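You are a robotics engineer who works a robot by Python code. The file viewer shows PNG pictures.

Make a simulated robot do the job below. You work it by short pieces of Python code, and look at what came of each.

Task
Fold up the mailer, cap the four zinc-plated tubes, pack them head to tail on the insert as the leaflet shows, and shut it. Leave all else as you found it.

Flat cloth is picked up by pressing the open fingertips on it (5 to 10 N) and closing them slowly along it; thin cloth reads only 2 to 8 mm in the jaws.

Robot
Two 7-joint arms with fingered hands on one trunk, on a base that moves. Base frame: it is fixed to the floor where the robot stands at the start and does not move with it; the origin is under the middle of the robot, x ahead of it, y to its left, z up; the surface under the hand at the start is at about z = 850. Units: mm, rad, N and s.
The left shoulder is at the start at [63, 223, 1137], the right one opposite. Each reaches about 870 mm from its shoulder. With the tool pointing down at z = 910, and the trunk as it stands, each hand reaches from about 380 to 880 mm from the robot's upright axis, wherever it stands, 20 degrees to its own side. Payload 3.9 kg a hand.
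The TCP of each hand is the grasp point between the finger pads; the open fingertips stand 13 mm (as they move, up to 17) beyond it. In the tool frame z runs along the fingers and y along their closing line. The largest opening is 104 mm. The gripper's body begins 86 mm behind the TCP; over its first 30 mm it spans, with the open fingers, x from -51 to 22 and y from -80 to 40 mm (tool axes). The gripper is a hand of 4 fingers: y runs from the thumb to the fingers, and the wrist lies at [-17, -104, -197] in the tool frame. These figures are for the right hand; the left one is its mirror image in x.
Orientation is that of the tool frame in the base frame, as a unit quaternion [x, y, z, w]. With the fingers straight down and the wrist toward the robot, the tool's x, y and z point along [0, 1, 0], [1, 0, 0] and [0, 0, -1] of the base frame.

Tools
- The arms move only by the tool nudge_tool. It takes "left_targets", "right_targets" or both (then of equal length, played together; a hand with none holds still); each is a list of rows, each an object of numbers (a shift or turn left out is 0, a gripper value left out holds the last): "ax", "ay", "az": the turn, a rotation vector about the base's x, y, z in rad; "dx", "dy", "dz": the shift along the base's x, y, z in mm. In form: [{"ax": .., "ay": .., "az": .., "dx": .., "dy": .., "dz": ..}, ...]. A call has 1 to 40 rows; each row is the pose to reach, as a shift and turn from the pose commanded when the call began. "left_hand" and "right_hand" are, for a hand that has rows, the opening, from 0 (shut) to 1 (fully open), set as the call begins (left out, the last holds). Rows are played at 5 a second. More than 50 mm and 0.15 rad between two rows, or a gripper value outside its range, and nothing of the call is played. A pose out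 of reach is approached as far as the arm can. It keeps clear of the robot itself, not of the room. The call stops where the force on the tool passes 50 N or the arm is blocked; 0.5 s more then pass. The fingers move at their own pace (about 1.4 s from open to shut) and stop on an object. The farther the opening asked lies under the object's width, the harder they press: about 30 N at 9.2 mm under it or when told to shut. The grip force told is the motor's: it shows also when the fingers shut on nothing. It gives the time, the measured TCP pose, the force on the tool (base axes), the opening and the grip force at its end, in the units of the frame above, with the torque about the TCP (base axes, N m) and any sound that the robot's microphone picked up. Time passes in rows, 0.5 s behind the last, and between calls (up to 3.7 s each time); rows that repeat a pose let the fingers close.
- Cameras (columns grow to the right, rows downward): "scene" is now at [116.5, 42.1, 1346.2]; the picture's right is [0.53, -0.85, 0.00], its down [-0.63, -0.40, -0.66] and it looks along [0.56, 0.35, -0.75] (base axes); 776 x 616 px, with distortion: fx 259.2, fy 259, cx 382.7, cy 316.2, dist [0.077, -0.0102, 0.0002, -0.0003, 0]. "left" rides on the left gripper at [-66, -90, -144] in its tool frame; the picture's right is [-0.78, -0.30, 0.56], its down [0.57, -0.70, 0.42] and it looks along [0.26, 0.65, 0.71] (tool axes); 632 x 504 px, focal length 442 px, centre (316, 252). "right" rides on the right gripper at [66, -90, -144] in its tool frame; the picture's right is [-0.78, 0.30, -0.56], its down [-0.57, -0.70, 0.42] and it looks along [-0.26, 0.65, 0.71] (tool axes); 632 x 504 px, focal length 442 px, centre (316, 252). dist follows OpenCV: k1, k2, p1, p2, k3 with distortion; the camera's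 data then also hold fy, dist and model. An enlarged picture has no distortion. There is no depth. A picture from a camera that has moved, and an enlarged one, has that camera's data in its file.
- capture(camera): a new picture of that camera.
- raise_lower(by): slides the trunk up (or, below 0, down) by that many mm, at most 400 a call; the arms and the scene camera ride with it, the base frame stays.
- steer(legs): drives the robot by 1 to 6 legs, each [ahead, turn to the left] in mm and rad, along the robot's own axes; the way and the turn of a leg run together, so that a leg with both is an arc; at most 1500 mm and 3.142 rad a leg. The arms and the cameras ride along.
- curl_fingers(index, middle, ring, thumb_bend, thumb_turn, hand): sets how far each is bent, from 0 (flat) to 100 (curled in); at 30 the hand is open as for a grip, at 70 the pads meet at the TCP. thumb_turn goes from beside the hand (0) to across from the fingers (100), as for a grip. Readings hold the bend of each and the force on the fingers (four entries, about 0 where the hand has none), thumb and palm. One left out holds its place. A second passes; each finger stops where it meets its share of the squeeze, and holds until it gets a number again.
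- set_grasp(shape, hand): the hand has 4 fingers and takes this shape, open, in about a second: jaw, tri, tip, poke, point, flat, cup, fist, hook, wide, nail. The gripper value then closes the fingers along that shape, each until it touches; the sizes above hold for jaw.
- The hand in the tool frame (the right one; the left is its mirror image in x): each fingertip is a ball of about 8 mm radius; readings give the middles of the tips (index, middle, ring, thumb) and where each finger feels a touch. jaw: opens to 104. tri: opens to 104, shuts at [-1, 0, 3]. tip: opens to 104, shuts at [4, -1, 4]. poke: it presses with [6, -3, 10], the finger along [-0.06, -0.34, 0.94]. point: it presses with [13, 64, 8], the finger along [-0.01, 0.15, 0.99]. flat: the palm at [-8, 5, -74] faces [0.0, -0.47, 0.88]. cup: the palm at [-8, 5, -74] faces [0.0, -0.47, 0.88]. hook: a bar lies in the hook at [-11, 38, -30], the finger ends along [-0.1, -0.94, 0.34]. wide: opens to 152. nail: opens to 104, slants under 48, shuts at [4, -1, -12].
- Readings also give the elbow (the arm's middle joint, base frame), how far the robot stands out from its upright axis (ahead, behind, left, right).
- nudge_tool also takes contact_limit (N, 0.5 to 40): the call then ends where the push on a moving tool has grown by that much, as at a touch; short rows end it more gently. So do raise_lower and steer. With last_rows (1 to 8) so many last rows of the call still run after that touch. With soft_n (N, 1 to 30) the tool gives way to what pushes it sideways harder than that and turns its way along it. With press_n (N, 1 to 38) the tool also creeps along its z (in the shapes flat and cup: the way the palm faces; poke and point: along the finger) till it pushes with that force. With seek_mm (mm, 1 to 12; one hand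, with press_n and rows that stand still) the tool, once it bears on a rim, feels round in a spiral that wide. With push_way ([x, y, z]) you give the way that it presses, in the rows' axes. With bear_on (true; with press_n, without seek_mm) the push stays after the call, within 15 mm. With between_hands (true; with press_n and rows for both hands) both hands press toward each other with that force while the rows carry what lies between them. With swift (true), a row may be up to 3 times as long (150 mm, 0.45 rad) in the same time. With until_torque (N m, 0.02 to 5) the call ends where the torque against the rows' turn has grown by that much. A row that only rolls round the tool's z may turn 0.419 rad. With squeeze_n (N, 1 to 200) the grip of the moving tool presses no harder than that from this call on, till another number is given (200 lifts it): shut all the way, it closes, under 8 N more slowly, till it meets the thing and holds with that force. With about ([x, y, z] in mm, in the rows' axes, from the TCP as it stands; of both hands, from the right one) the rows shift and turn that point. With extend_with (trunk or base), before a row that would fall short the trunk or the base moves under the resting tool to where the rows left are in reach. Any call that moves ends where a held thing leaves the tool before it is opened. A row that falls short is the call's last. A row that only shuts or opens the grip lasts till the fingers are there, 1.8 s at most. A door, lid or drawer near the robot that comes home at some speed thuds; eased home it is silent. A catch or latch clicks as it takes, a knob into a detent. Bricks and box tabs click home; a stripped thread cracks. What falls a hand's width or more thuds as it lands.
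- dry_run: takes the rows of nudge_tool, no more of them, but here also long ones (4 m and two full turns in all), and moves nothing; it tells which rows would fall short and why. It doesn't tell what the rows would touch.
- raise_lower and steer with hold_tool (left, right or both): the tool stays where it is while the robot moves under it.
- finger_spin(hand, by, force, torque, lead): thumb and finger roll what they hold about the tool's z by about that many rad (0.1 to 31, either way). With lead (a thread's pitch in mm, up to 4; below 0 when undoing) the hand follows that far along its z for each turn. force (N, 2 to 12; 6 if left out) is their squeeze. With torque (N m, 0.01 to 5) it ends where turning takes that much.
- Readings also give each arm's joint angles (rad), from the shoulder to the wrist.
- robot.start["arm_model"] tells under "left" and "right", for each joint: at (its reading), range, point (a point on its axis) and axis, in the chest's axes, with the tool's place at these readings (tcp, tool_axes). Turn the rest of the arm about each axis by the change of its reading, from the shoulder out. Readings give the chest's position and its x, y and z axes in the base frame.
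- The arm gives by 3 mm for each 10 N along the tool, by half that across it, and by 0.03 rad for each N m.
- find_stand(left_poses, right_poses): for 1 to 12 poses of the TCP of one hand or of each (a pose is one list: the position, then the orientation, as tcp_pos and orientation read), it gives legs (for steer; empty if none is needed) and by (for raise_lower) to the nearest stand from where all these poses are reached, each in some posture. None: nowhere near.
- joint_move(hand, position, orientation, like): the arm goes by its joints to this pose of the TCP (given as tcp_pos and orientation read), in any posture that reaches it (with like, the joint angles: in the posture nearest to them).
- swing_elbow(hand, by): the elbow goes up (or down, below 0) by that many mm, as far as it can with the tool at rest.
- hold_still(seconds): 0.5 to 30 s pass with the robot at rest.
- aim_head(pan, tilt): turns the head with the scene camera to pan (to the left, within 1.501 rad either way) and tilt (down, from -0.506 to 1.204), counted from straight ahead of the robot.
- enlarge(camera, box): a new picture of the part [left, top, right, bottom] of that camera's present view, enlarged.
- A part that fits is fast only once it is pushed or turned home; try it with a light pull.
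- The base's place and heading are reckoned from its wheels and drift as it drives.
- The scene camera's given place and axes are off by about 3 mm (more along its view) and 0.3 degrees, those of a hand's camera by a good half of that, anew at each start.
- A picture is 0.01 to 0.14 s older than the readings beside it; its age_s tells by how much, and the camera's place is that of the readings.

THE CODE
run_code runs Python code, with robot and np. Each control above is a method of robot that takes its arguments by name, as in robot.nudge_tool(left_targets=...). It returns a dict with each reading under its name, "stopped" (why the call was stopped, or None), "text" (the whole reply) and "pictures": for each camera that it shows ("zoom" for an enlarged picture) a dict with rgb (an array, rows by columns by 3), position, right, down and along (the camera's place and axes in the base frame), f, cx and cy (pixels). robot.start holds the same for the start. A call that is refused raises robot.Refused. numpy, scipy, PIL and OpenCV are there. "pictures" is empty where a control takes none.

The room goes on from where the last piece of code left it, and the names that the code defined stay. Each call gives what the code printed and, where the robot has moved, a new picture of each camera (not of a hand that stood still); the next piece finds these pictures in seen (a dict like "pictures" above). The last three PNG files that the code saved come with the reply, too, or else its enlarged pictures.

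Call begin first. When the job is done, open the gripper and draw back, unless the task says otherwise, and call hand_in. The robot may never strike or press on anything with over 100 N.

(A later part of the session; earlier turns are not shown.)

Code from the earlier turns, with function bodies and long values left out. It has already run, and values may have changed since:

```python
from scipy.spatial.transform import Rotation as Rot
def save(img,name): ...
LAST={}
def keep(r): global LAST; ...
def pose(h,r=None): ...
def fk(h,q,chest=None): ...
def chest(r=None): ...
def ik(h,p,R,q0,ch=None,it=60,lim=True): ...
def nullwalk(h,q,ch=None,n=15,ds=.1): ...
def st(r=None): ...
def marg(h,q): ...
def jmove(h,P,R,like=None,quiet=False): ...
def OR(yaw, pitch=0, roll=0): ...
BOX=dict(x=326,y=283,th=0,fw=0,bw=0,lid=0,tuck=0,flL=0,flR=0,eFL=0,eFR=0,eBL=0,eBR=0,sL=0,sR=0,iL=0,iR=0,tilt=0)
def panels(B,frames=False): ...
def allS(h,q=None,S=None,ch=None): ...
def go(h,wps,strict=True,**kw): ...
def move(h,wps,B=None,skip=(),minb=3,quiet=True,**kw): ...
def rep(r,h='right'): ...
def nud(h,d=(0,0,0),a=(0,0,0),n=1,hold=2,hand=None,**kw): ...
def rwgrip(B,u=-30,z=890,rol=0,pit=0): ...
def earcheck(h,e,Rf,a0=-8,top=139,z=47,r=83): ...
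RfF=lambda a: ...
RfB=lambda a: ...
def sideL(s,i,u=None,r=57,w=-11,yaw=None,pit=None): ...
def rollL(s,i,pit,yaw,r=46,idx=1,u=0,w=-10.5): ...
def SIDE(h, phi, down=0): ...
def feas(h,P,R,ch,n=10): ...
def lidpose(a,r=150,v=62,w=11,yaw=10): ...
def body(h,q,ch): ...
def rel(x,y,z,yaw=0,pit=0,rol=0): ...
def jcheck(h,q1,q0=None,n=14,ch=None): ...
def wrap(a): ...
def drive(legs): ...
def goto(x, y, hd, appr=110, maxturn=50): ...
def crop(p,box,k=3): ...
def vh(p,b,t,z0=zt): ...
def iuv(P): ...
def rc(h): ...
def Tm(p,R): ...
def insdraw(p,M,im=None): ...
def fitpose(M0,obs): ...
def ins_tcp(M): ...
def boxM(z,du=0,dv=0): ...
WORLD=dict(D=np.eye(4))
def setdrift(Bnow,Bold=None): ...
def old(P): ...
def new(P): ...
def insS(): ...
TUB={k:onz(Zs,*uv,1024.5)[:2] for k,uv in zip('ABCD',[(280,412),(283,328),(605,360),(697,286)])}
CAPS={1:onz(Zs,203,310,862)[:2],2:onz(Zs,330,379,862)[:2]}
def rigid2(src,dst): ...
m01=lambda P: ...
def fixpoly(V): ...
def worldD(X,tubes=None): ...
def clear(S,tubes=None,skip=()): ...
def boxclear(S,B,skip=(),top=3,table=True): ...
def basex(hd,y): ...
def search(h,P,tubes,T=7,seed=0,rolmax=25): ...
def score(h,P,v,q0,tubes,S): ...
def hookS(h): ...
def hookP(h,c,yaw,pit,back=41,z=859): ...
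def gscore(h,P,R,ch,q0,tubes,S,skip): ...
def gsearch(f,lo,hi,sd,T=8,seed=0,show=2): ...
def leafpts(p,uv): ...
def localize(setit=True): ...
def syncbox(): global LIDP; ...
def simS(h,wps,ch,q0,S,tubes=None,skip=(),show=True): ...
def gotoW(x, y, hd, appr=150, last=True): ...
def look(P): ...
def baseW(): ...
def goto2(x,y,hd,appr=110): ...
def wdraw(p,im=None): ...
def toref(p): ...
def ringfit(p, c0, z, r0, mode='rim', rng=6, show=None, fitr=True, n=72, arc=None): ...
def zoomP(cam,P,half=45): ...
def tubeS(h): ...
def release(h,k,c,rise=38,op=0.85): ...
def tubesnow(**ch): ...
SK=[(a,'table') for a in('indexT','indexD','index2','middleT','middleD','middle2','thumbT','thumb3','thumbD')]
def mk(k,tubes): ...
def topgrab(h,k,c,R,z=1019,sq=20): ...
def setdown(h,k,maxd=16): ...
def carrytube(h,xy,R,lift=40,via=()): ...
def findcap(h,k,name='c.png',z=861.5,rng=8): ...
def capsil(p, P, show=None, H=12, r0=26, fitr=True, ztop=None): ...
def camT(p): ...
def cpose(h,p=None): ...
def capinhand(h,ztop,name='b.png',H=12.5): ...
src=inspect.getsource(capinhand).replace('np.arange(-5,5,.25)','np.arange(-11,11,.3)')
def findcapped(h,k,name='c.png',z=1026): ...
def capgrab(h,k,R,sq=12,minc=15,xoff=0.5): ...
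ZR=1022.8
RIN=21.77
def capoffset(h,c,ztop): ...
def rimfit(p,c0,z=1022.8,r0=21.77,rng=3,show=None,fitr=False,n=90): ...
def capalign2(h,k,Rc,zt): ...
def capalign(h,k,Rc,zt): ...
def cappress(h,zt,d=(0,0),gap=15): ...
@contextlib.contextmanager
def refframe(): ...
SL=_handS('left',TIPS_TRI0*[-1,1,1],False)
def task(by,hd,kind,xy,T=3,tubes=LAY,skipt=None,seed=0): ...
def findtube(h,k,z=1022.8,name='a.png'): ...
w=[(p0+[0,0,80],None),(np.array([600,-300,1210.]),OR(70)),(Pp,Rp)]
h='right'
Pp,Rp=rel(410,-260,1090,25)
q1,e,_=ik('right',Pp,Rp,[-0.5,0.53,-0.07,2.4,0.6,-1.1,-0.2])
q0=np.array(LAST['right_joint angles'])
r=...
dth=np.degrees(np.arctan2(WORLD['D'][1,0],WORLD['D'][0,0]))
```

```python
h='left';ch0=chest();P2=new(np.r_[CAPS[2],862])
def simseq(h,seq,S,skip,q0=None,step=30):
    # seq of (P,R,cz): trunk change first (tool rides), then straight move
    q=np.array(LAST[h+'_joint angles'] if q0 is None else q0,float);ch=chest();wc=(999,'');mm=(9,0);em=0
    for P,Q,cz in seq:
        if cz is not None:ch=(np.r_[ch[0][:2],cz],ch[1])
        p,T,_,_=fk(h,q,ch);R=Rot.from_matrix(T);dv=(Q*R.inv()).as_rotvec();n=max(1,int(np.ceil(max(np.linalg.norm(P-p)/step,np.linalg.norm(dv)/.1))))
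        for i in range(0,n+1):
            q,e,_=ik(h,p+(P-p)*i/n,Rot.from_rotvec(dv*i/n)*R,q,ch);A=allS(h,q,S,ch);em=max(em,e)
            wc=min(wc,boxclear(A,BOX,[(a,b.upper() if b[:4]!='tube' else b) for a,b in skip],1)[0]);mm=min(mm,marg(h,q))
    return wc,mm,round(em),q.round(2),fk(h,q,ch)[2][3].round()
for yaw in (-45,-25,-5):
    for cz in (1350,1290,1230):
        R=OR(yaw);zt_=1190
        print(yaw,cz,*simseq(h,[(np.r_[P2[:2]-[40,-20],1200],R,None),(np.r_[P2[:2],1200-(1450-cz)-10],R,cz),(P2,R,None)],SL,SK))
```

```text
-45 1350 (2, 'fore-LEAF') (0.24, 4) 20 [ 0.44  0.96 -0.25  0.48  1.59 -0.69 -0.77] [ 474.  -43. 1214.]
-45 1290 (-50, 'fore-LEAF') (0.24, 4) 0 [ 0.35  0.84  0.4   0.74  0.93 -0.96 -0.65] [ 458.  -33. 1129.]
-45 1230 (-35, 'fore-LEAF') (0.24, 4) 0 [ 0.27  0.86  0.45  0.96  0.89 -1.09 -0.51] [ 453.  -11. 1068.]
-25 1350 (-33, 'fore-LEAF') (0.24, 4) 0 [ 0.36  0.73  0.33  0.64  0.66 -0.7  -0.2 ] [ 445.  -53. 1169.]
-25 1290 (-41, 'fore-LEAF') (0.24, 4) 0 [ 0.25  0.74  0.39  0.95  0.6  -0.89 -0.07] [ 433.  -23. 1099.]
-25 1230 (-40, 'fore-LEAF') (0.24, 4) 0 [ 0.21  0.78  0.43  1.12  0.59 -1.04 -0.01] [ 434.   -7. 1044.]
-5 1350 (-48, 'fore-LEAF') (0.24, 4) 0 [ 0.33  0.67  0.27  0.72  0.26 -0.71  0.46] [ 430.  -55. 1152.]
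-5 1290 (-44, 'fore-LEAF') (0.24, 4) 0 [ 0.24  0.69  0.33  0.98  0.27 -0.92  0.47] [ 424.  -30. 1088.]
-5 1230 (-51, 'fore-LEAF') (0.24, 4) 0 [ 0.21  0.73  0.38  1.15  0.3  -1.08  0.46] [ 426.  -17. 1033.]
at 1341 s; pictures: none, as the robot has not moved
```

```python
h='left';R2=OR(-25)
keep(robot.set_grasp(shape='tri',hand=h))
move(h,[(np.r_[P2[:2]-[40,-20],1200],R2)],step=25,hand=0.72);rc(h)
q=np.array(LAST[h+'_joint angles'])
for k,qq,el in sorted(nullwalk(h,q,chest(),n=20,ds=.15)[::2],key=lambda t:t[0]):
    e=fk(h,qq,chest())[2][3].round()
    if e[2]<LAST['left_elbow'][2]:continue
    print(k,e,qq.round(2))
    for cz in (1330,1260):print('     ',cz,*simseq(h,[(np.r_[P2[:2],1200-(1450-cz)-10],R2,cz),(P2,R2,None)],SL,SK,q0=qq))
```

```text
left box (76, 'thumbT-LEAF') other (455, 'cam/fore') room (111, 'fore-leaf') marg (0.25, 4) e0
   clear left (122, 'fore-leaf') elb [ 425.   31. 1266.] q [ 0.07  0.82  0.59  1.53  0.62 -1.38  0.08]
-16 [ 448.   96. 1531.] [-1.15  1.86  0.6   1.53  1.52 -0.48  0.62]
      1330 (71, 'middleP-BACK') (0.0, 1) 156 [-1.15  2.17  0.17  1.47  2.   -0.01  0.46] [ 469.   25. 1432.]
      1260 (37, 'middleT-SILL') (0.0, 1) 94 [-1.15  2.28  0.13  1.46  2.1  -0.    0.47] [ 472.   -4. 1370.]
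-14 [ 447.  101. 1523.] [-0.95  1.83  0.43  1.54  1.49 -0.51  0.62]
      1330 (71, 'middleP-BACK') (0.0, 1) 182 [-1.15  2.47 -0.2   1.44  1.92  0.28  0.91] [ 471.  -48. 1449.]
      1260 (37, 'middleT-SILL') (0.0, 1) 92 [-1.15  2.24  0.17  1.48  2.07 -0.03  0.47] [ 472.    5. 1368.]
-12 [ 445.  114. 1502.] [-0.73  1.74  0.3   1.56  1.41 -0.59  0.61]
      1330 (9, 'fore-LEAF') (0.42, 1) 0 [ 0.26  1.11 -0.52  0.86  1.2  -0.48  0.26] [ 468.   13. 1203.]
      1260 (18, 'fore-LEAF') (0.42, 1) 0 [ 0.14  1.3  -0.44  1.12  1.18 -0.57  0.42] [ 471.   53. 1175.]
-10 [ 442.  126. 1463.] [-0.55  1.59  0.27  1.56  1.3  -0.73  0.56]
      1330 (7, 'fore-LEAF') (0.6, 1) 0 [ 0.26  1.1  -0.49  0.86  1.18 -0.49  0.25] [ 467.   13. 1201.]
      1260 (17, 'fore-LEAF') (0.6, 1) 0 [ 0.13  1.28 -0.41  1.12  1.16 -0.58  0.41] [ 470.   53. 1171.]
-8 [ 437.  129. 1419.] [-0.42  1.43  0.3   1.57  1.17 -0.88  0.49]
      1330 (-3, 'fore-LEAF') (0.73, 1) 0 [ 0.24  1.04 -0.34  0.85  1.1  -0.55  0.2 ] [ 461.   10. 1188.]
      1260 (11, 'fore-LEAF') (0.73, 1) 0 [ 0.1   1.2  -0.25  1.11  1.08 -0.66  0.35] [ 462.   52. 1151.]
-6 [ 433.  120. 1371.] [-0.29  1.26  0.35  1.56  1.05 -1.02  0.41]
      1330 (-15, 'fore-LEAF') (0.8, 4) 0 [ 0.23  0.97 -0.17  0.83  0.99 -0.61  0.13] [ 454.    3. 1174.]
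      1260 (6, 'fore-LEAF') (0.86, 1) 0 [ 0.09  1.09 -0.08  1.09  0.97 -0.74  0.26] [ 454.   44. 1128.]
-4 [ 430.  100. 1331.] [-0.17  1.11  0.42  1.56  0.91 -1.16  0.31]
      1330 (-25, 'fore-LEAF') (0.78, 4) 0 [ 0.24  0.89  0.    0.81  0.88 -0.67  0.04] [ 448.   -8. 1161.]
      1260 (-7, 'fore-LEAF') (0.85, 6) 0 [ 0.11  0.97  0.09  1.08  0.85 -0.83  0.17] [ 445.   30. 1105.]
-2 [ 425.   69. 1293.] [-0.05  0.95  0.5   1.55  0.77 -1.28  0.2 ]
      1330 (-31, 'fore-LEAF') (0.73, 6) 0 [ 0.27  0.8   0.18  0.79  0.75 -0.72 -0.05] [ 442.  -23. 1150.]
      1260 (-26, 'fore-LEAF') (0.73, 6) 0 [ 0.16  0.86  0.25  1.06  0.72 -0.91  0.07] [ 438.   10. 1085.]
9 [ 427. -158. 1272.] [ 0.69  0.42  1.13  1.42 -0.11 -1.53 -0.53]
      1330 (-31, 'fore-LEAF') (0.48, 6) 0 [ 0.61  0.56  1.12  0.63  0.03 -0.84 -0.54] [ 445. -116. 1157.]
      1260 (-50, 'fore-LEAF') (0.48, 6) 0 [ 0.63  0.48  1.14  0.92 -0.03 -1.07 -0.52] [ 434. -132. 1079.]
11 [ 431. -191. 1297.] [ 0.84  0.39  1.28  1.38 -0.27 -1.5  -0.66]
      1330 (-23, 'fore-LEAF') (0.51, 6) 0 [ 0.68  0.56  1.3   0.6  -0.11 -0.83 -0.62] [ 451. -127. 1168.]
      1260 (-47, 'fore-LEAF') (0.51, 6) 0 [ 0.73  0.47  1.31  0.89 -0.18 -1.06 -0.62] [ 440. -152. 1094.]
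13 [ 437. -216. 1330.] [ 0.99  0.39  1.43  1.35 -0.44 -1.45 -0.78]
      1330 (-13, 'fore-LEAF') (0.53, 4) 0 [ 0.75  0.57  1.48  0.56 -0.26 -0.81 -0.7 ] [ 457. -134. 1180.]
      1260 (-44, 'fore-LEAF') (0.56, 6) 0 [ 0.83  0.48  1.48  0.86 -0.33 -1.03 -0.71] [ 447. -168. 1113.]
15 [ 442. -235. 1363.] [ 1.13  0.4   1.58  1.33 -0.6  -1.38 -0.89]
      1330 (-3, 'fore-LEAF') (0.49, 4) 0 [ 0.81  0.6   1.66  0.53 -0.42 -0.78 -0.76] [ 464. -138. 1192.]
      1260 (-41, 'fore-LEAF') (0.63, 6) 0 [ 0.92  0.5   1.65  0.83 -0.47 -0.99 -0.8 ] [ 455. -178. 1133.]
17 [ 448. -246. 1403.] [ 1.28  0.44  1.74  1.3  -0.76 -1.3  -0.99]
      1330 (8, 'fore-LEAF') (0.46, 4) 0 [ 0.87  0.63  1.84  0.49 -0.58 -0.75 -0.81] [ 470. -139. 1203.]
      1260 (-32, 'fore-LEAF') (0.71, 6) 0 [ 1.02  0.54  1.83  0.8  -0.63 -0.94 -0.88] [ 463. -184. 1154.]
19 [ 454. -247. 1441.] [ 1.41  0.5   1.89  1.27 -0.92 -1.2  -1.08]
      1330 (18, 'fore-LEAF') (0.42, 4) 0 [ 0.91  0.67  2.02  0.46 -0.75 -0.71 -0.85] [ 476. -138. 1214.]
      1260 (-13, 'fore-LEAF') (0.56, 3) 0 [ 1.1   0.59  2.01  0.77 -0.8  -0.89 -0.94] [ 472. -186. 1175.]
at 1346 s; pictures: scene, left
```

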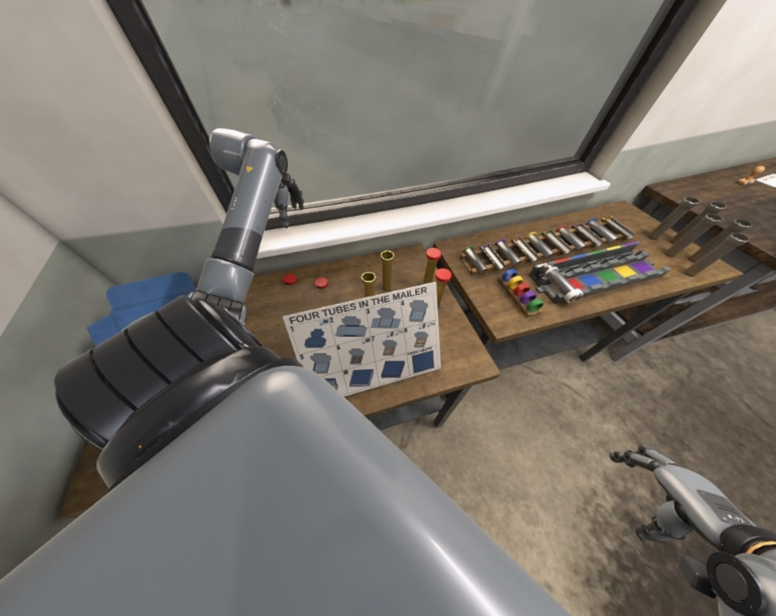

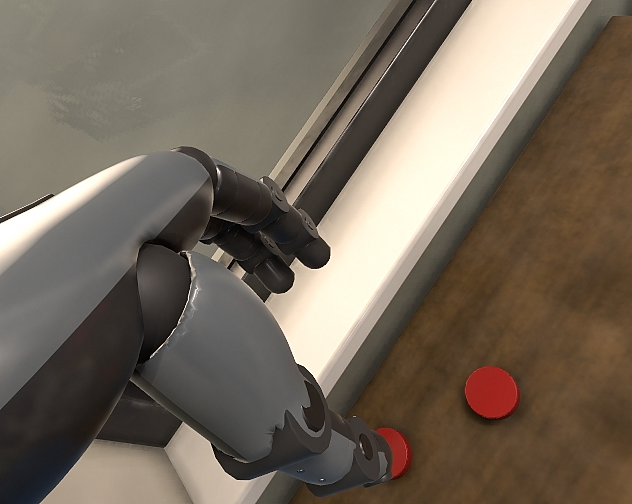

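```python
h='left'
for k in (2,1):
    cc,rr,n=findcap(h,k,'b.png' if k==2 else 'c.png')
    if n>90:CAPS[k]=old(np.r_[cc,0])[:2]
P2=new(np.r_[CAPS[2],862])
def nullmap(h,P,R,cz,S,skip,q0=(0.1,1.3,-0.3,1.2,1.1,-0.7,0.4)):
    ch=(np.r_[chest()[0][:2],cz],chest()[1]);q,e,_=ik(h,P,R,q0,ch);out=[]
    for kk,qq,el in sorted([(0,q,None)]+nullwalk(h,q,ch,n=14,ds=.15)[1::2],key=lambda t:t[0]):
        c=boxclear(allS(h,qq,S,ch),BOX,[(a,b.upper()) for a,b in skip]+[('ring','TABLE'),('index','TABLE'),('middle','TABLE'),('thumb','TABLE')],1)[0];el=fk(h,qq,ch)[2][3];out.append('y%d,z%d:%d(%.1f)'%(el[1],el[2],c[0],marg(h,qq)[0]))
    print(cz,'e%.0f'%e,' '.join(out))
for yaw in (-50,-25,0):
    print(yaw)
    for cz in (1200,1140,1080):nullmap(h,P2,OR(yaw),cz,SL,SK)
```

```text
cap 2 [ 868.3 -140.4] r 25.85 inl 100 moved [ 3.9 -3.2]
cap 1 [922.  -19.4] r 25.70 inl 59 moved [ 3.1 -5. ]
-50
1200 e0 y-3,z1216:32(0.2) y7,z1209:35(0.4) y16,z1198:28(0.5) y26,z1189:26(0.7) y33,z1175:20(0.8) y40,z1159:16(0.9) y41,z1139:10(0.9) y41,z1127:7(0.9) y35,z1104:4(0.9) y23,z1082:-5(0.9) y3,z1062:-24(0.9) y-23,z1050:-48(0.8) y-49,z1045:-55(0.8) y-74,z1046:-56(0.7) y-99,z1056:-56(0.7)
1140 e0 y18,z1188:22(0.4) y28,z1180:22(0.5) y35,z1171:19(0.6) y42,z1160:19(0.7) y48,z1146:18(0.8) y53,z1129:19(0.9) y57,z1108:22(1.1) y57,z1096:23(1.0) y52,z1070:21(1.0) y37,z1041:4(0.9) y16,z1018:-16(0.8) y-8,z1004:-40(0.7) y-40,z994:-59(0.6) y-70,z996:-58(0.6) y-99,z1002:-61(0.6)
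1080 e0 y36,z1150:10(0.5) y41,z1143:12(0.6) y45,z1136:13(0.7) y50,z1126:15(0.7) y56,z1115:20(0.8) y60,z1099:25(0.9) y63,z1078:30(1.0) y63,z1064:31(1.0) y58,z1033:25(0.9) y45,z1006:15(0.8) y22,z980:-4(0.7) y-4,z963:-21(0.6) y-35,z953:-32(0.5) y-68,z954:-54(0.5) y-97,z960:-53(0.4)
-25
1200 e0 y22,z1238:35(0.8) y31,z1228:39(0.9) y40,z1217:38(0.9) y48,z1206:35(0.9) y56,z1189:30(1.0) y64,z1172:29(1.1) y67,z1146:25(1.2) y67,z1130:24(1.2) y61,z1098:19(1.2) y46,z1067:7(1.1) y24,z1042:-10(1.0) y-6,z1021:-30(0.9) y-40,z1010:-50(0.8) y-73,z1007:-49(0.8) y-108,z1013:-46(0.8)
1140 e0 y44,z1202:31(0.8) y50,z1196:31(0.8) y53,z1186:27(0.8) y59,z1177:28(0.8) y65,z1164:27(0.9) y73,z1147:29(0.9) y78,z1121:33(1.0) y79,z1104:34(1.1) y74,z1068:32(1.1) y60,z1033:25(1.0) y38,z1003:6(0.9) y6,z978:-25(0.8) y-29,z966:-57(0.7) y-65,z961:-62(0.7) y-102,z964:-65(0.7)
1080 e0 y58,z1159:20(0.7) y61,z1155:21(0.7) y63,z1150:22(0.7) y66,z1143:23(0.8) y70,z1133:26(0.8) y76,z1120:29(0.8) y82,z1094:36(0.9) y84,z1077:37(1.0) y80,z1038:38(1.0) y67,z1001:35(0.9) y45,z967:16(0.8) y14,z943:-7(0.7) y-22,z925:-27(0.6) y-60,z920:-37(0.6) y-97,z921:-36(0.5)
0
1200 e0 y21,z1236:35(0.8) y29,z1226:32(0.9) y38,z1215:27(0.9) y45,z1201:23(1.0) y51,z1182:17(1.0) y58,z1161:14(1.1) y60,z1133:13(1.1) y58,z1115:12(1.1) y50,z1082:5(1.0) y31,z1050:-10(0.9) y5,z1025:-29(0.9) y-26,z1009:-44(0.8) y-61,z998:-47(0.8) y-95,z998:-49(0.8) y-129,z1003:-51(0.8)
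1140 e0 y39,z1200:19(0.8) y45,z1192:19(0.8) y49,z1182:15(0.8) y55,z1172:16(0.9) y61,z1156:16(0.9) y67,z1136:18(1.0) y71,z1107:23(1.1) y70,z1089:23(1.0) y61,z1052:19(0.9) y44,z1018:10(0.8) y19,z988:-13(0.8) y-14,z966:-46(0.7) y-49,z953:-63(0.7) y-87,z950:-66(0.7) y-123,z954:-72(0.7)
1080 e0 y53,z1157:9(0.7) y56,z1152:10(0.7) y59,z1146:11(0.8) y62,z1138:13(0.8) y66,z1126:15(0.8) y71,z1109:22(0.9) y76,z1080:28(1.0) y75,z1062:30(0.9) y69,z1024:31(0.8) y51,z986:21(0.7) y26,z954:1(0.7) y-5,z930:-20(0.6) y-43,z914:-30(0.6) y-81,z909:-31(0.6) y-119,z913:-37(0.6)
at 1346 s; pictures: b.png, c.png
```

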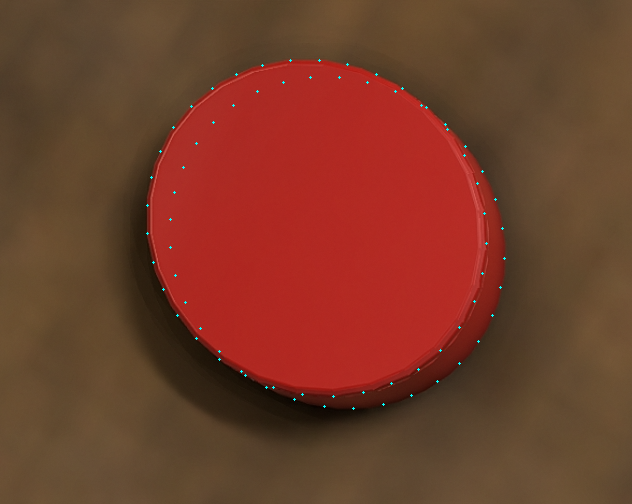

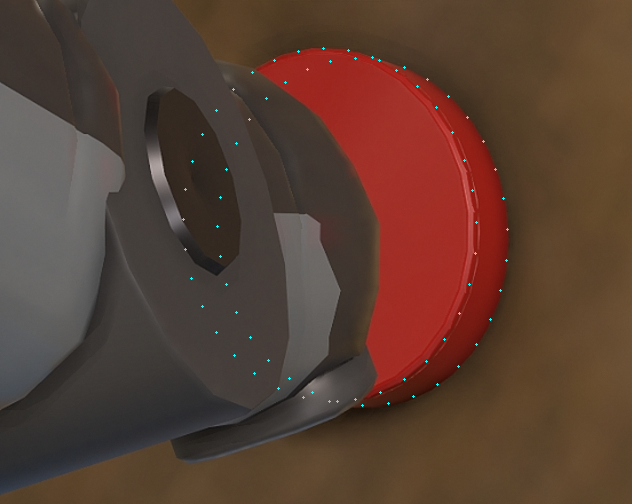

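```python
h='left'
drive([(-45,0)]);look(new([470,-240,980]));localize();print(baseW())
r=keep(robot.swing_elbow(hand=h,by=130));rc(h)
P2=new(np.r_[CAPS[2],862])
for cz in (1240,1190):nullmap(h,P2,R2,cz,SL,SK)
for cz in (1240,1190):print(cz,*simseq(h,[(np.r_[P2[:2]-[30,-20],1200],R2,None),(np.r_[P2[:2]-[30,-20],1200-(1450-cz)],R2,cz),(np.r_[P2[:2],930],R2,None),(P2,R2,None)],SL,SK))
```

```text
drive [-35.1, -83.3, -0.977] None []
localize: inliers 582 of 904 rms 1.5 shift [ 0.  -0.3 -0. ]
(np.float64(-28.0), np.float64(-84.5), np.float64(-54.9))
   clear left (160, 'palm-back') elb [ 415.  164. 1398.] q [-0.37  1.37  0.32  1.57  1.13 -0.94  0.46]
1240 e0 y-3,z1237:36(0.7) y10,z1228:37(0.9) y21,z1216:30(0.9) y30,z1201:23(0.9) y37,z1184:16(0.9) y39,z1167:10(0.9) y39,z1146:2(0.9) y38,z1136:1(0.9) y28,z1117:-8(0.9) y13,z1097:-22(0.8) y-6,z1084:-40(0.8) y-29,z1077:-53(0.8) y-53,z1078:-51(0.8) y-75,z1081:-49(0.7) y-96,z1094:-45(0.7)
1190 e0 y20,z1219:34(0.7) y31,z1207:28(1.0) y41,z1195:25(1.1) y49,z1181:23(1.1) y56,z1165:22(1.1) y58,z1143:18(1.0) y59,z1122:18(1.0) y58,z1108:16(1.0) y48,z1083:8(1.0) y31,z1060:-6(1.0) y11,z1043:-22(0.9) y-16,z1031:-39(0.9) y-46,z1028:-42(0.9) y-72,z1031:-45(0.9) y-97,z1041:-49(0.8)
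1240 (-2, 'fore-LEAF') (0.78, 1) 0 [ 0.35  1.12 -0.31  0.91  1.06 -0.74  0.25] [ 456.   35. 1128.]
1190 (14, 'fore-LEAF') (0.78, 1) 0 [ 0.31  1.21 -0.26  1.04  1.08 -0.82  0.3 ] [ 459.   55. 1099.]
at 1350 s; pictures: scene, right, left, 1401_zoom.png
```

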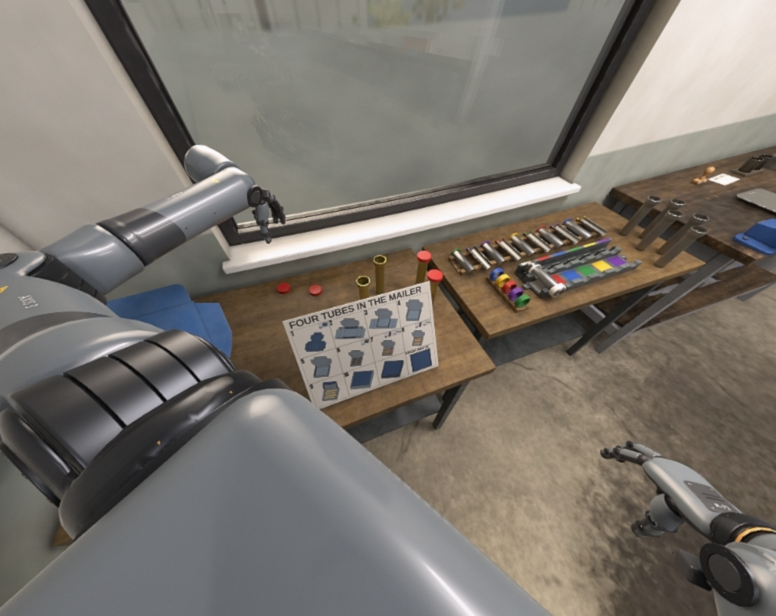

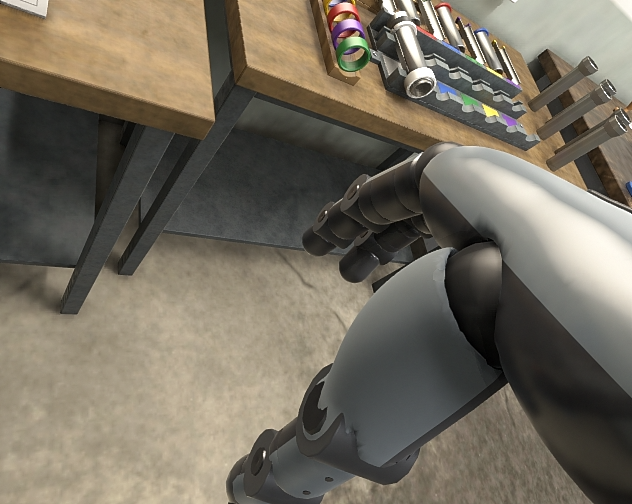

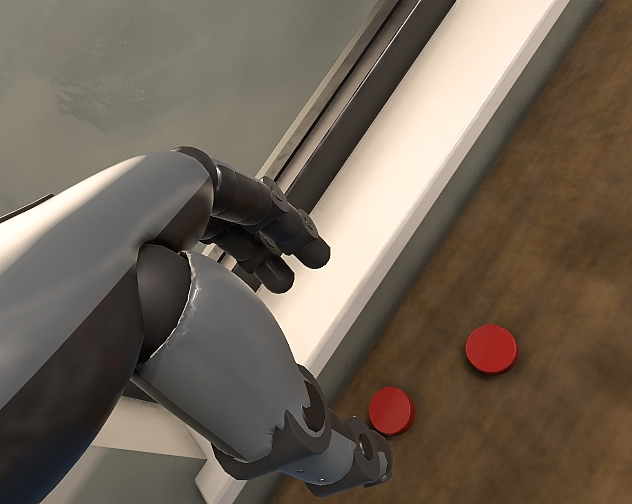

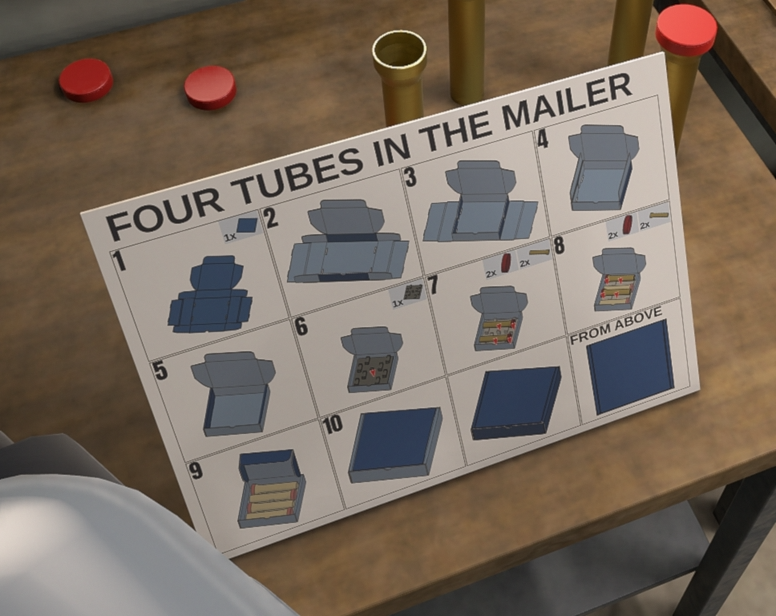

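```python
h='left'
drive([(-95,0),(0,np.radians(21)),(96,0),(0,np.radians(-23))]);look(new([470,-240,980]));localize();print(baseW());rc(h)
P2=new(np.r_[CAPS[2],862])
for cz in (1240,1190):nullmap(h,P2,R2,cz,SL,SK)
for cz in (1240,1190):print(cz,*simseq(h,[(np.r_[P2[:2]-[30,-20],1200],R2,None),(np.r_[P2[:2]-[30,-20],1200-(1450-cz)],R2,cz),(np.r_[P2[:2],930],R2,None),(P2,R2,None)],SL,SK))
```

```text
drive [-9.3, -61.0, -1.021] None []
localize: inliers 573 of 928 rms 1.5 shift [ 0.7 -0.9 -0.1]
(np.float64(-3.9), np.float64(-61.4), np.float64(-57.3))
   clear left (134, 'palm-back') elb [ 448.  172. 1398.] q [-0.37  1.36  0.32  1.57  1.13 -0.94  0.46]
1240 e0 y32,z1253:39(0.7) y45,z1242:38(0.9) y57,z1231:37(1.1) y65,z1216:37(1.1) y74,z1200:37(1.1) y79,z1180:34(1.1) y81,z1154:38(1.1) y80,z1140:36(1.1) y73,z1112:30(1.1) y57,z1086:16(1.1) y34,z1067:-4(1.0) y6,z1052:-29(1.0) y-23,z1044:-48(0.9) y-54,z1045:-51(0.9) y-85,z1054:-55(0.9)
1190 e0 y54,z1230:35(0.8) y63,z1219:37(0.9) y72,z1207:39(0.9) y80,z1195:37(1.0) y88,z1180:35(1.0) y93,z1157:39(1.1) y96,z1130:37(1.2) y96,z1116:37(1.2) y89,z1084:37(1.1) y72,z1055:33(1.0) y49,z1028:15(0.9) y19,z1012:-11(0.9) y-15,z1000:-43(0.8) y-50,z1000:-56(0.8) y-83,z1007:-50(0.8)
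1240 (25, 'middleP-SILL') (0.78, 1) 0 [ 0.17  1.16 -0.23  1.12  0.96 -0.75  0.44] [ 476.   78. 1126.]
1190 (25, 'middleP-SILL') (0.78, 1) 0 [ 0.12  1.25 -0.17  1.23  1.01 -0.83  0.47] [ 480.   93. 1100.]
at 1355 s; pictures: scene, right, left, 1407_zoom.png
```

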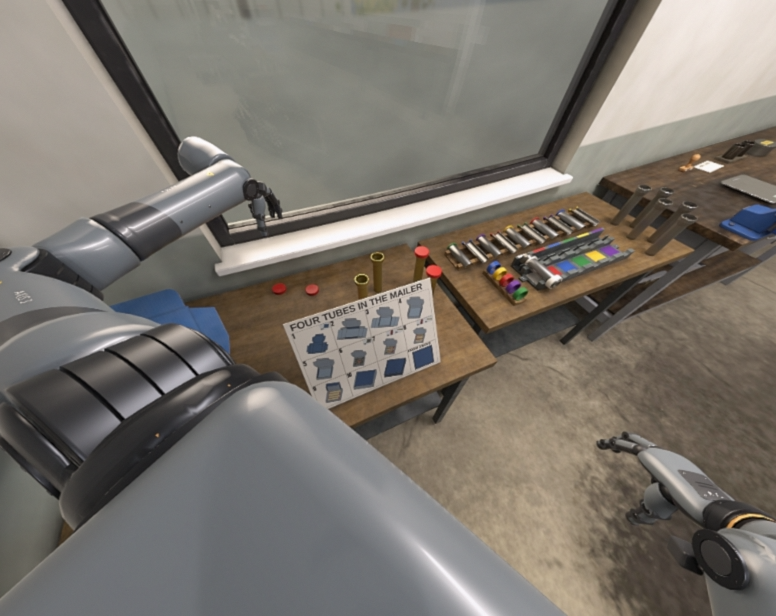

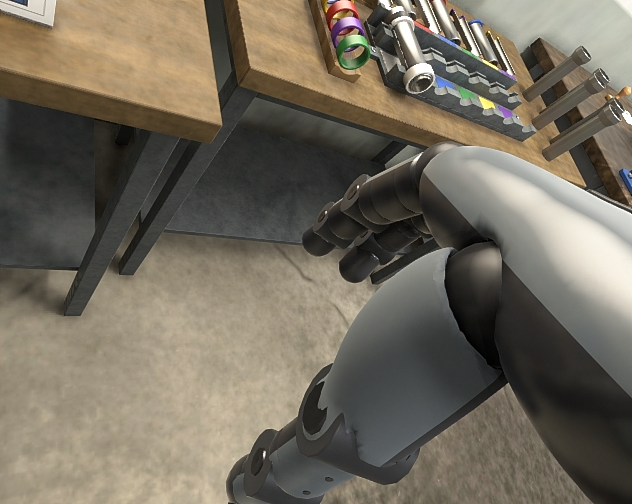

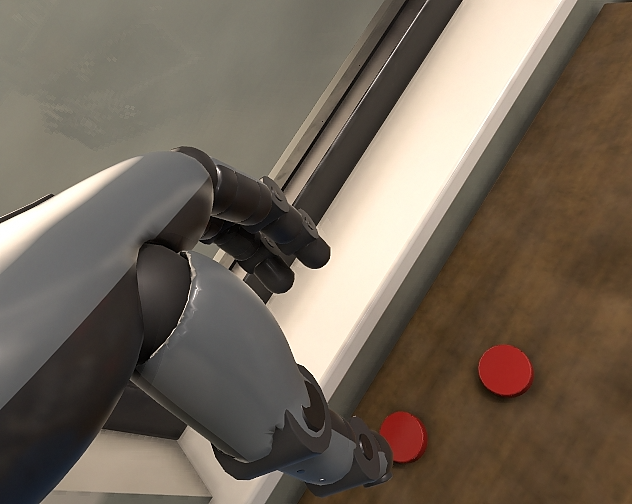

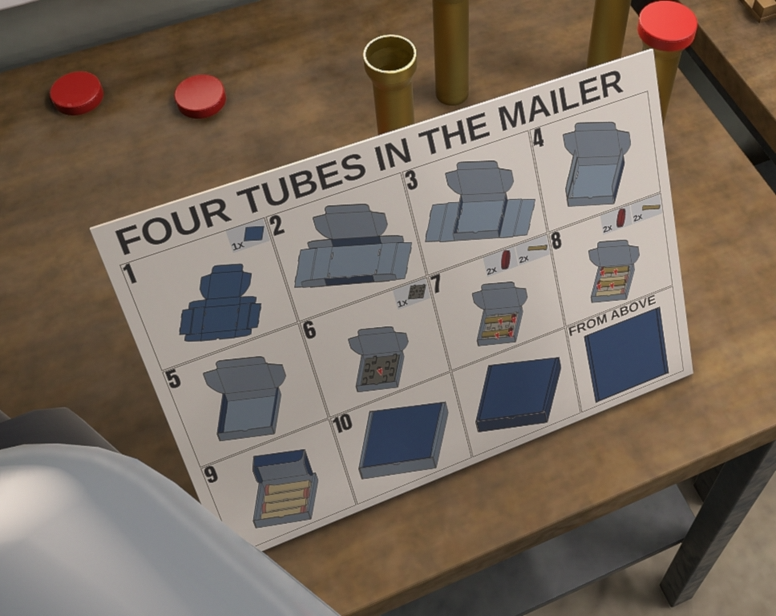

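```python
h='left'
def rc(h):
    c=clear(body(h,LAST[h+'_joint angles'],chest()));b=boxclear(allS(h),BOX,(),3,table=False)
    print('   clear',h,c,b,'elb',np.round(LAST[h+'_elbow']),'q',np.round(LAST[h+'_joint angles'],2));bb=[x[0] for x in b if x[1].split('-')[1] in panels(BOX)];return min([c[0]]+bb)
move(h,[(np.r_[P2[:2]-[30,-20],1200],R2)],step=20);rc(h)
for dz in (-120,-70,-45):
    r=keep(robot.raise_lower(by=dz,contact_limit=5));assert not r['stopped'];assert rc(h)>25
print(chest()[0],pose(h)[0],pose('right')[0])
cc,rr,n=findcap(h,2,'b.png');CAPS[2]=old(np.r_[cc,0])[:2];P2=np.r_[cc,862]
print(*simseq(h,[(np.r_[P2[:2],930],R2,None),(P2,R2,None)],SL,SK))
```

```text
left box (92, 'middleP-BACK') other (616, 'upper/upper') room (122, 'palm-back') marg (0.87, 1) e0
   clear left (121, 'palm-back') [(91, 'middleP-BACK'), (223, 'middleT-SILL'), (242, 'fore-LEAF')] elb [ 467.  142. 1401.] q [-0.16  1.4   0.13  1.49  1.09 -0.96  0.55]
   clear left (121, 'palm-back') [(91, 'middleP-BACK'), (115, 'middleT-SILL'), (136, 'fore-LEAF')] elb [ 466.  141. 1280.] q [-0.16  1.4   0.12  1.49  1.09 -0.95  0.55]
   clear left (84, 'fore-leaf') [(68, 'middleD-SILL'), (84, 'fore-LEAF'), (90, 'middleP-BACK')] elb [ 466.  140. 1212.] q [-0.17  1.4   0.12  1.49  1.09 -0.95  0.55]
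   clear left (61, 'fore-leaf') [(57, 'middleD-SILL'), (61, 'fore-LEAF'), (91, 'middleP-BACK')] elb [ 466.  143. 1170.] q [-0.16  1.4   0.12  1.49  1.09 -0.95  0.55]
[  -6.5  -59.9 1215.4] [ 839.2 -123.1  966.5] [ -14.  -545.4  855.4]
cap 2 [ 867.8 -140.9] r 25.90 inl 100 moved [-1.4  1.4]
(26, 'middleP-SILL') (0.99, 1) 0 [ 0.14  1.21 -0.2   1.19  0.98 -0.79  0.46] [ 477.   88. 1113.]
at 1373 s; pictures: scene, right, left, b.png
```

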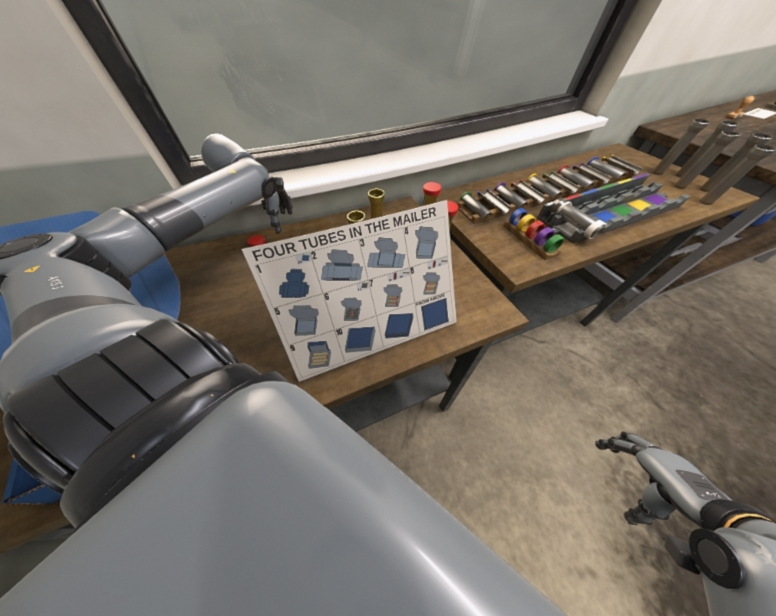

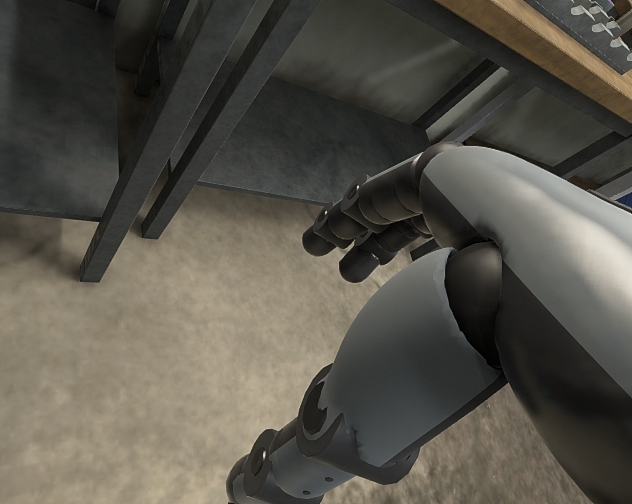

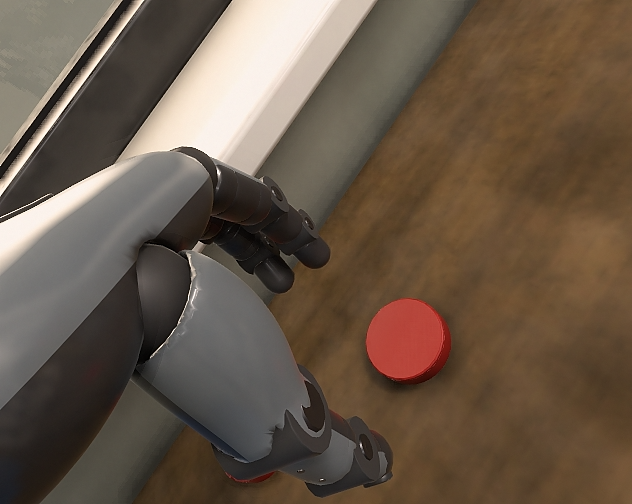

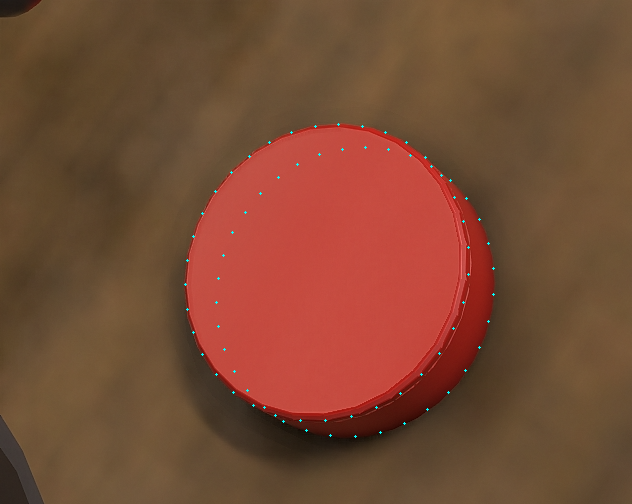

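```python
h='left'
zt=capgrab(h,2,R2,minc=18)
```

```text
clear left (53, 'fore-leaf') [(26, 'middleP-SILL'), (53, 'fore-LEAF'), (63, 'middleP-BACK')] elb [ 482.  106. 1150.] q [ 0.09  1.34 -0.07  1.31  1.07 -0.94  0.47]
   clear left (47, 'fore-leaf') [(26, 'middleP-SILL'), (47, 'fore-LEAF'), (63, 'middleP-BACK')] elb [ 482.  102. 1137.] q [ 0.09  1.29 -0.1   1.29  1.02 -0.89  0.48]
   clear left (43, 'fore-leaf') [(28, 'middleP-SILL'), (43, 'fore-LEAF'), (62, 'middleP-BACK')] elb [ 478.   96. 1124.] q [ 0.12  1.24 -0.14  1.23  1.   -0.85  0.46]
cap 2 [ 868.5 -141.4] r 25.86 inl 80 moved [ 0.7 -0.5]
None [868.5, -142.5, 867.1] F [-0.4, -0.1, -0.8] op 74.9 0.0 [0.0, 0.1, 0.0, 0.0, 0.0, 0.0] []
   clear left (41, 'fore-leaf') [(37, 'ringK-SILL'), (41, 'fore-LEAF'), (62, 'middleP-BACK')] elb [ 476.   86. 1111.] q [ 0.14  1.2  -0.17  1.18  0.97 -0.81  0.44]
stopped in row 6 (left hand): the force on the tool changed by as much as was asked; the commanded pose now lies on the row's line, as far along as the tool got [868.8, -141.8, 862.8] F [-0.2, -0.5, 1.1] op 75.4 0.0 [0.0, 1.5, 0.1, 0.0, 0.1, 0.0] []
   clear left (41, 'fore-leaf') [(38, 'ringK-SILL'), (41, 'fore-LEAF'), (63, 'middleP-BACK')] elb [ 475.   85. 1109.] q [ 0.14  1.19 -0.17  1.18  0.97 -0.8   0.44]
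None [869.5, -139.9, 863.6] F [-0.1, -0.1, 0.0] op 75.4 0.0 [0.1, 0.0, 0.0, 0.0, 0.0, 0.0] []
None [869.3, -140.8, 863.0] F [0.5, -0.3, 0.1] op 43.0 11.6 [6.4, 5.5, 0.0, 0.0, 11.6, 0.1] []
[[-7.9, 24.5, 3.1], [8.8, 22.0, 3.6], None, [-0.3, -26.7, 2.1]]
ztop 1.336112143974674
None [869.7, -139.5, 888.2] F [0.2, -0.8, 0.9] op 43.0 12.4 [6.4, 5.3, 0.1, 0.1, 11.8, 0.0] []
   clear left (42, 'fore-leaf') [(37, 'ringK-SILL'), (42, 'fore-LEAF'), (69, 'middleP-BACK')] elb [ 478.   90. 1120.] q [ 0.12  1.23 -0.14  1.22  1.   -0.85  0.45]
cap in hand [-0.75 -1.57] inl 191 431
at 1388 s; pictures: scene, left, c.png, b.png
```

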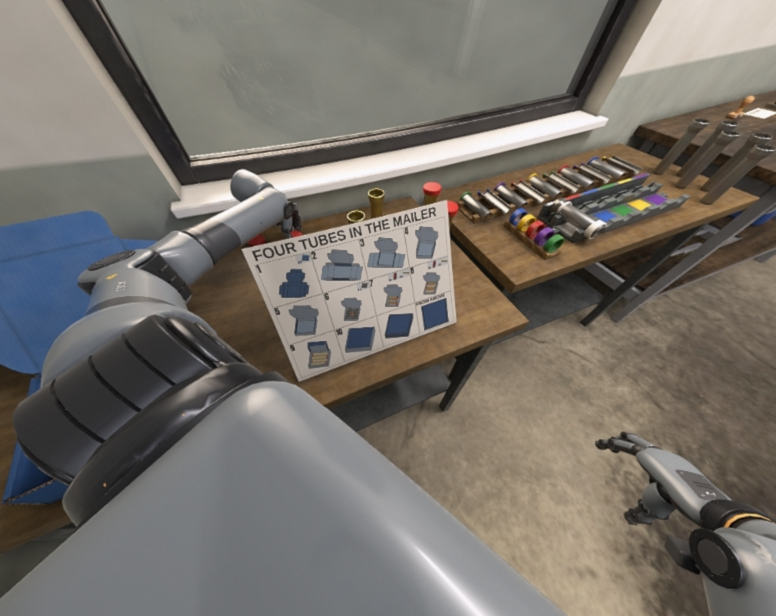

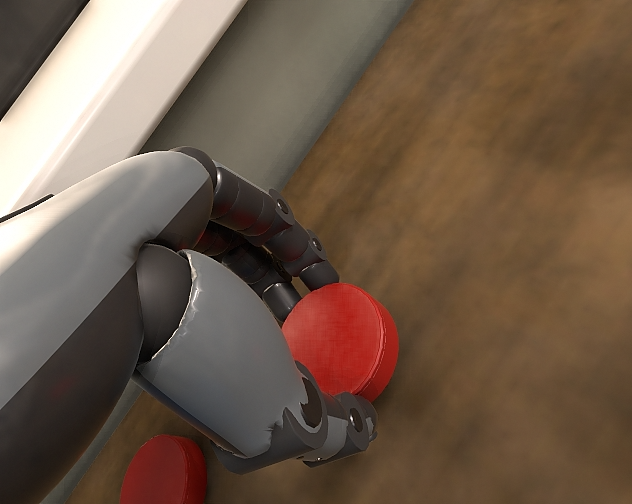

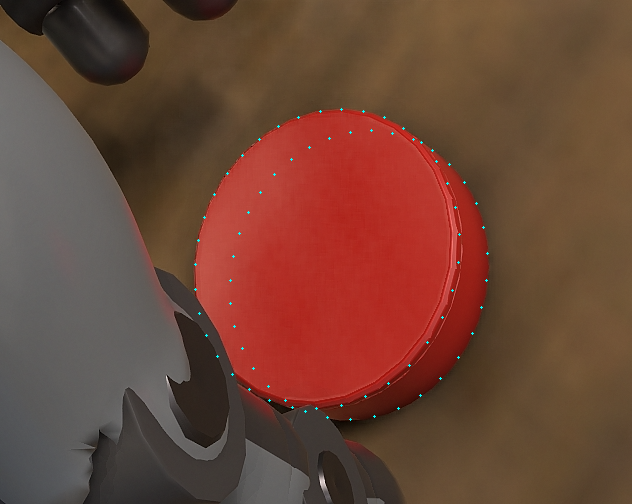

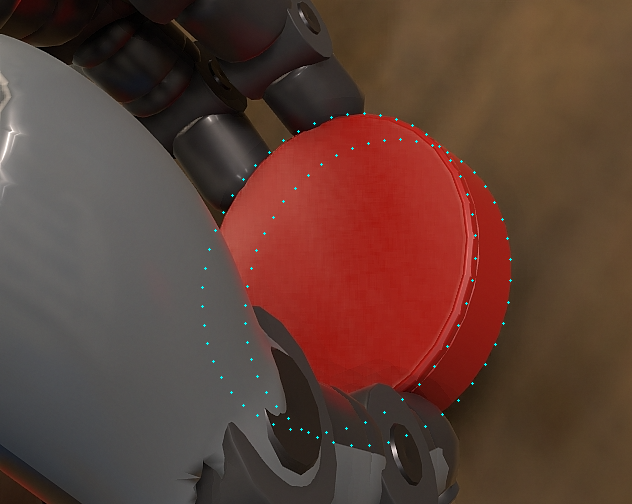

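```python
h='left'
src2=src.replace('r=26.2','r=RC[h]').replace('c+26.2*','c+RC[h]*');RC={'right':26.2,'left':25.9};exec(src2)
p0,R0=pose(h)
r=go(h,[(p0+[-35,20,30],None),(p0+[-35,20,80],None)],step=15,quiet=True);rc(h)
r=keep(robot.raise_lower(by=150));rc(h);print(chest()[0])
for k in 'DB':
  Pt=new([*TUB[k],1075])
  for yaw in (-35,-55,-75):
    print(k,yaw,*simseq(h,[(Pt,OR(yaw),None),(Pt-[0,0,50],OR(yaw),None)],SL,[('','tube'+k)]))
```

```text
clear left (61, 'fore-leaf') [(61, 'fore-LEAF'), (71, 'middleP-SILL'), (105, 'middleP-BACK')] elb [ 462.  149. 1166.] q [-0.21  1.39  0.16  1.53  1.07 -0.96  0.56]
   clear left (128, 'palm-back') [(105, 'middleP-BACK'), (158, 'middleT-SILL'), (166, 'fore-LEAF')] elb [ 463.  149. 1318.] q [-0.22  1.4   0.16  1.53  1.08 -0.95  0.57]
[  -7.1  -59.6 1363.3]
D -35 (46, 'thumbD-tubeB') (0.94, 1) 0 [ 0.63  0.93 -0.55  1.14  0.71 -0.95  0.67] [ 484.  -46. 1240.]
D -55 (44, 'thumbD-tubeB') (0.94, 1) 0 [ 0.65  0.95 -0.5   1.08  1.02 -0.88  0.13] [ 488.  -47. 1248.]
D -75 (50, 'thumbD-tubeB') (0.82, 4) 0 [ 0.76  0.9  -0.45  0.85  1.33 -0.96 -0.5 ] [ 489.  -76. 1262.]
B -35 (42, 'fore-LEAF') (0.67, 4) 0 [ 0.12  1.17 -0.35  1.77  0.62 -1.01  0.95] [ 470.   88. 1246.]
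B -55 (39, 'middleD-tubeD') (0.71, 4) 0 [ 0.09  1.21 -0.29  1.74  0.91 -0.86  0.46] [ 471.   96. 1256.]
B -75 (42, 'middleD-tubeD') (0.81, 4) 0 [ 0.14  1.2  -0.24  1.64  1.28 -0.86 -0.13] [ 476.   87. 1259.]
at 1392 s; pictures: scene, right, left
```

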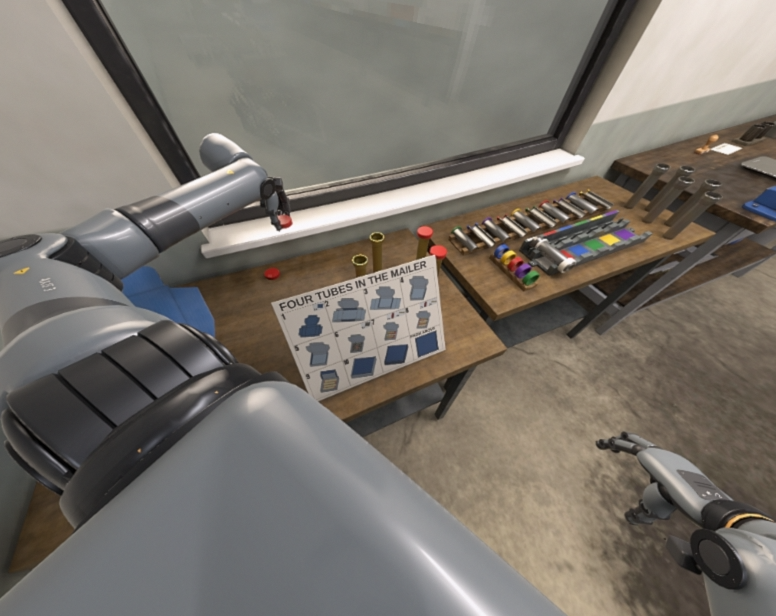

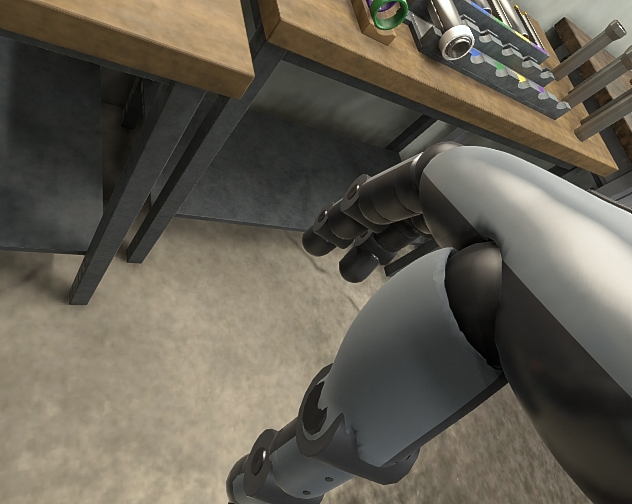

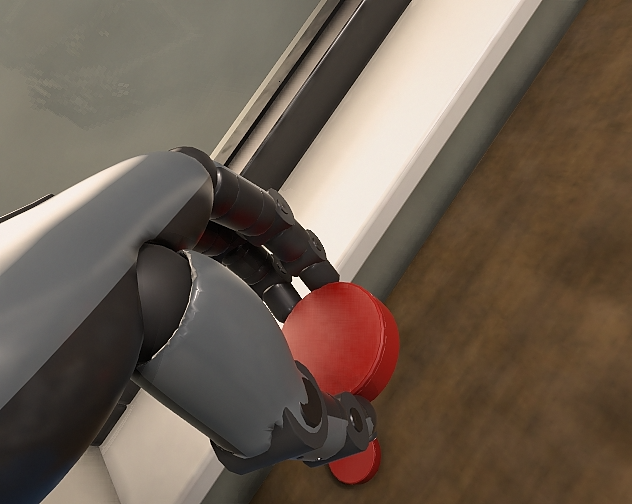

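```python
h='left';RD=OR(-55)
def capalign2(h,k,Rc,zt):
    chh=capinhand(h,zt,'b.png');P=new([*TUB[k],ZR]);p=zoomP(h,P,half=42);im=p['rgb'].copy()
    c,rr,n=rimfit(p,P,z=ZR,r0=RIN,show=im,rng=10,fitr=True);print('rim',c.round(2),rr,n,(c-P[:2]).round(1));save(im,'c.png');assert n>45 and abs(rr-RIN)<.5
    TUB[k]=old(np.r_[c,0])[:2]
    p0,R0=cpose(h,p);Pb=p0+R0.apply(np.r_[chh,zt+12.5]);d=np.r_[c,ZR+16]-Pb;a=(Rc*R0.inv()).as_rotvec()*[1,1,0]
    r=nud(h,d,a*.6,n=5,hold=4,contact_limit=2);assert not r['stopped']
    return capoffset(h,c,zt)
c,d,gap,n=capalign(h,'D',RD,zt);rc(h)
```

```text
left box (34, 'thumbT-tubeD') other (518, 'upper/fore') room (90, 'elbow-leaf') marg (0.74, 4) e0
   clear left (98, 'elbow-leaf') [(36, 'thumbT-tubeD'), (98, 'elbow-LEAF'), (105, 'thumbT-tubeB')] elb [ 491.  -94. 1280.] q [ 0.86  0.9  -0.48  0.79  1.09 -0.95 -0.08]
None [821.5, -401.2, 1052.6] F [0.4, -0.1, -0.2] op 42.8 12.0 [6.4, 5.2, 0.0, 0.0, 11.3, 0.0] []
cap in hand [-1.54 -1.38] inl 219 506
rim [ 776.9  -395.59] 21.426356521333606 89 [-0.1 -0.2]
None [779.0, -394.8, 1054.4] F [-0.6, -0.5, 0.2] op 43.1 12.2 [6.5, 5.7, 0.1, 0.1, 11.8, 0.0] []
cap in hand [-1.56 -1.88] inl 245 436
rim [ 776.15 -396.54] n 23 cap bottom [ 776.64 -395.81 1040.27] offset [-0.48 -0.73] tilt [-0.09  0.05]
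   clear left (74, 'elbow-leaf') [(16, 'indexT-tubeD'), (66, 'thumbD-tubeB'), (74, 'elbow-LEAF')] elb [ 493.  -43. 1258.] q [ 0.65  0.97 -0.46  1.12  1.01 -0.94  0.14]
at 1400 s; pictures: scene, left, c.png, b.png, a.png
```

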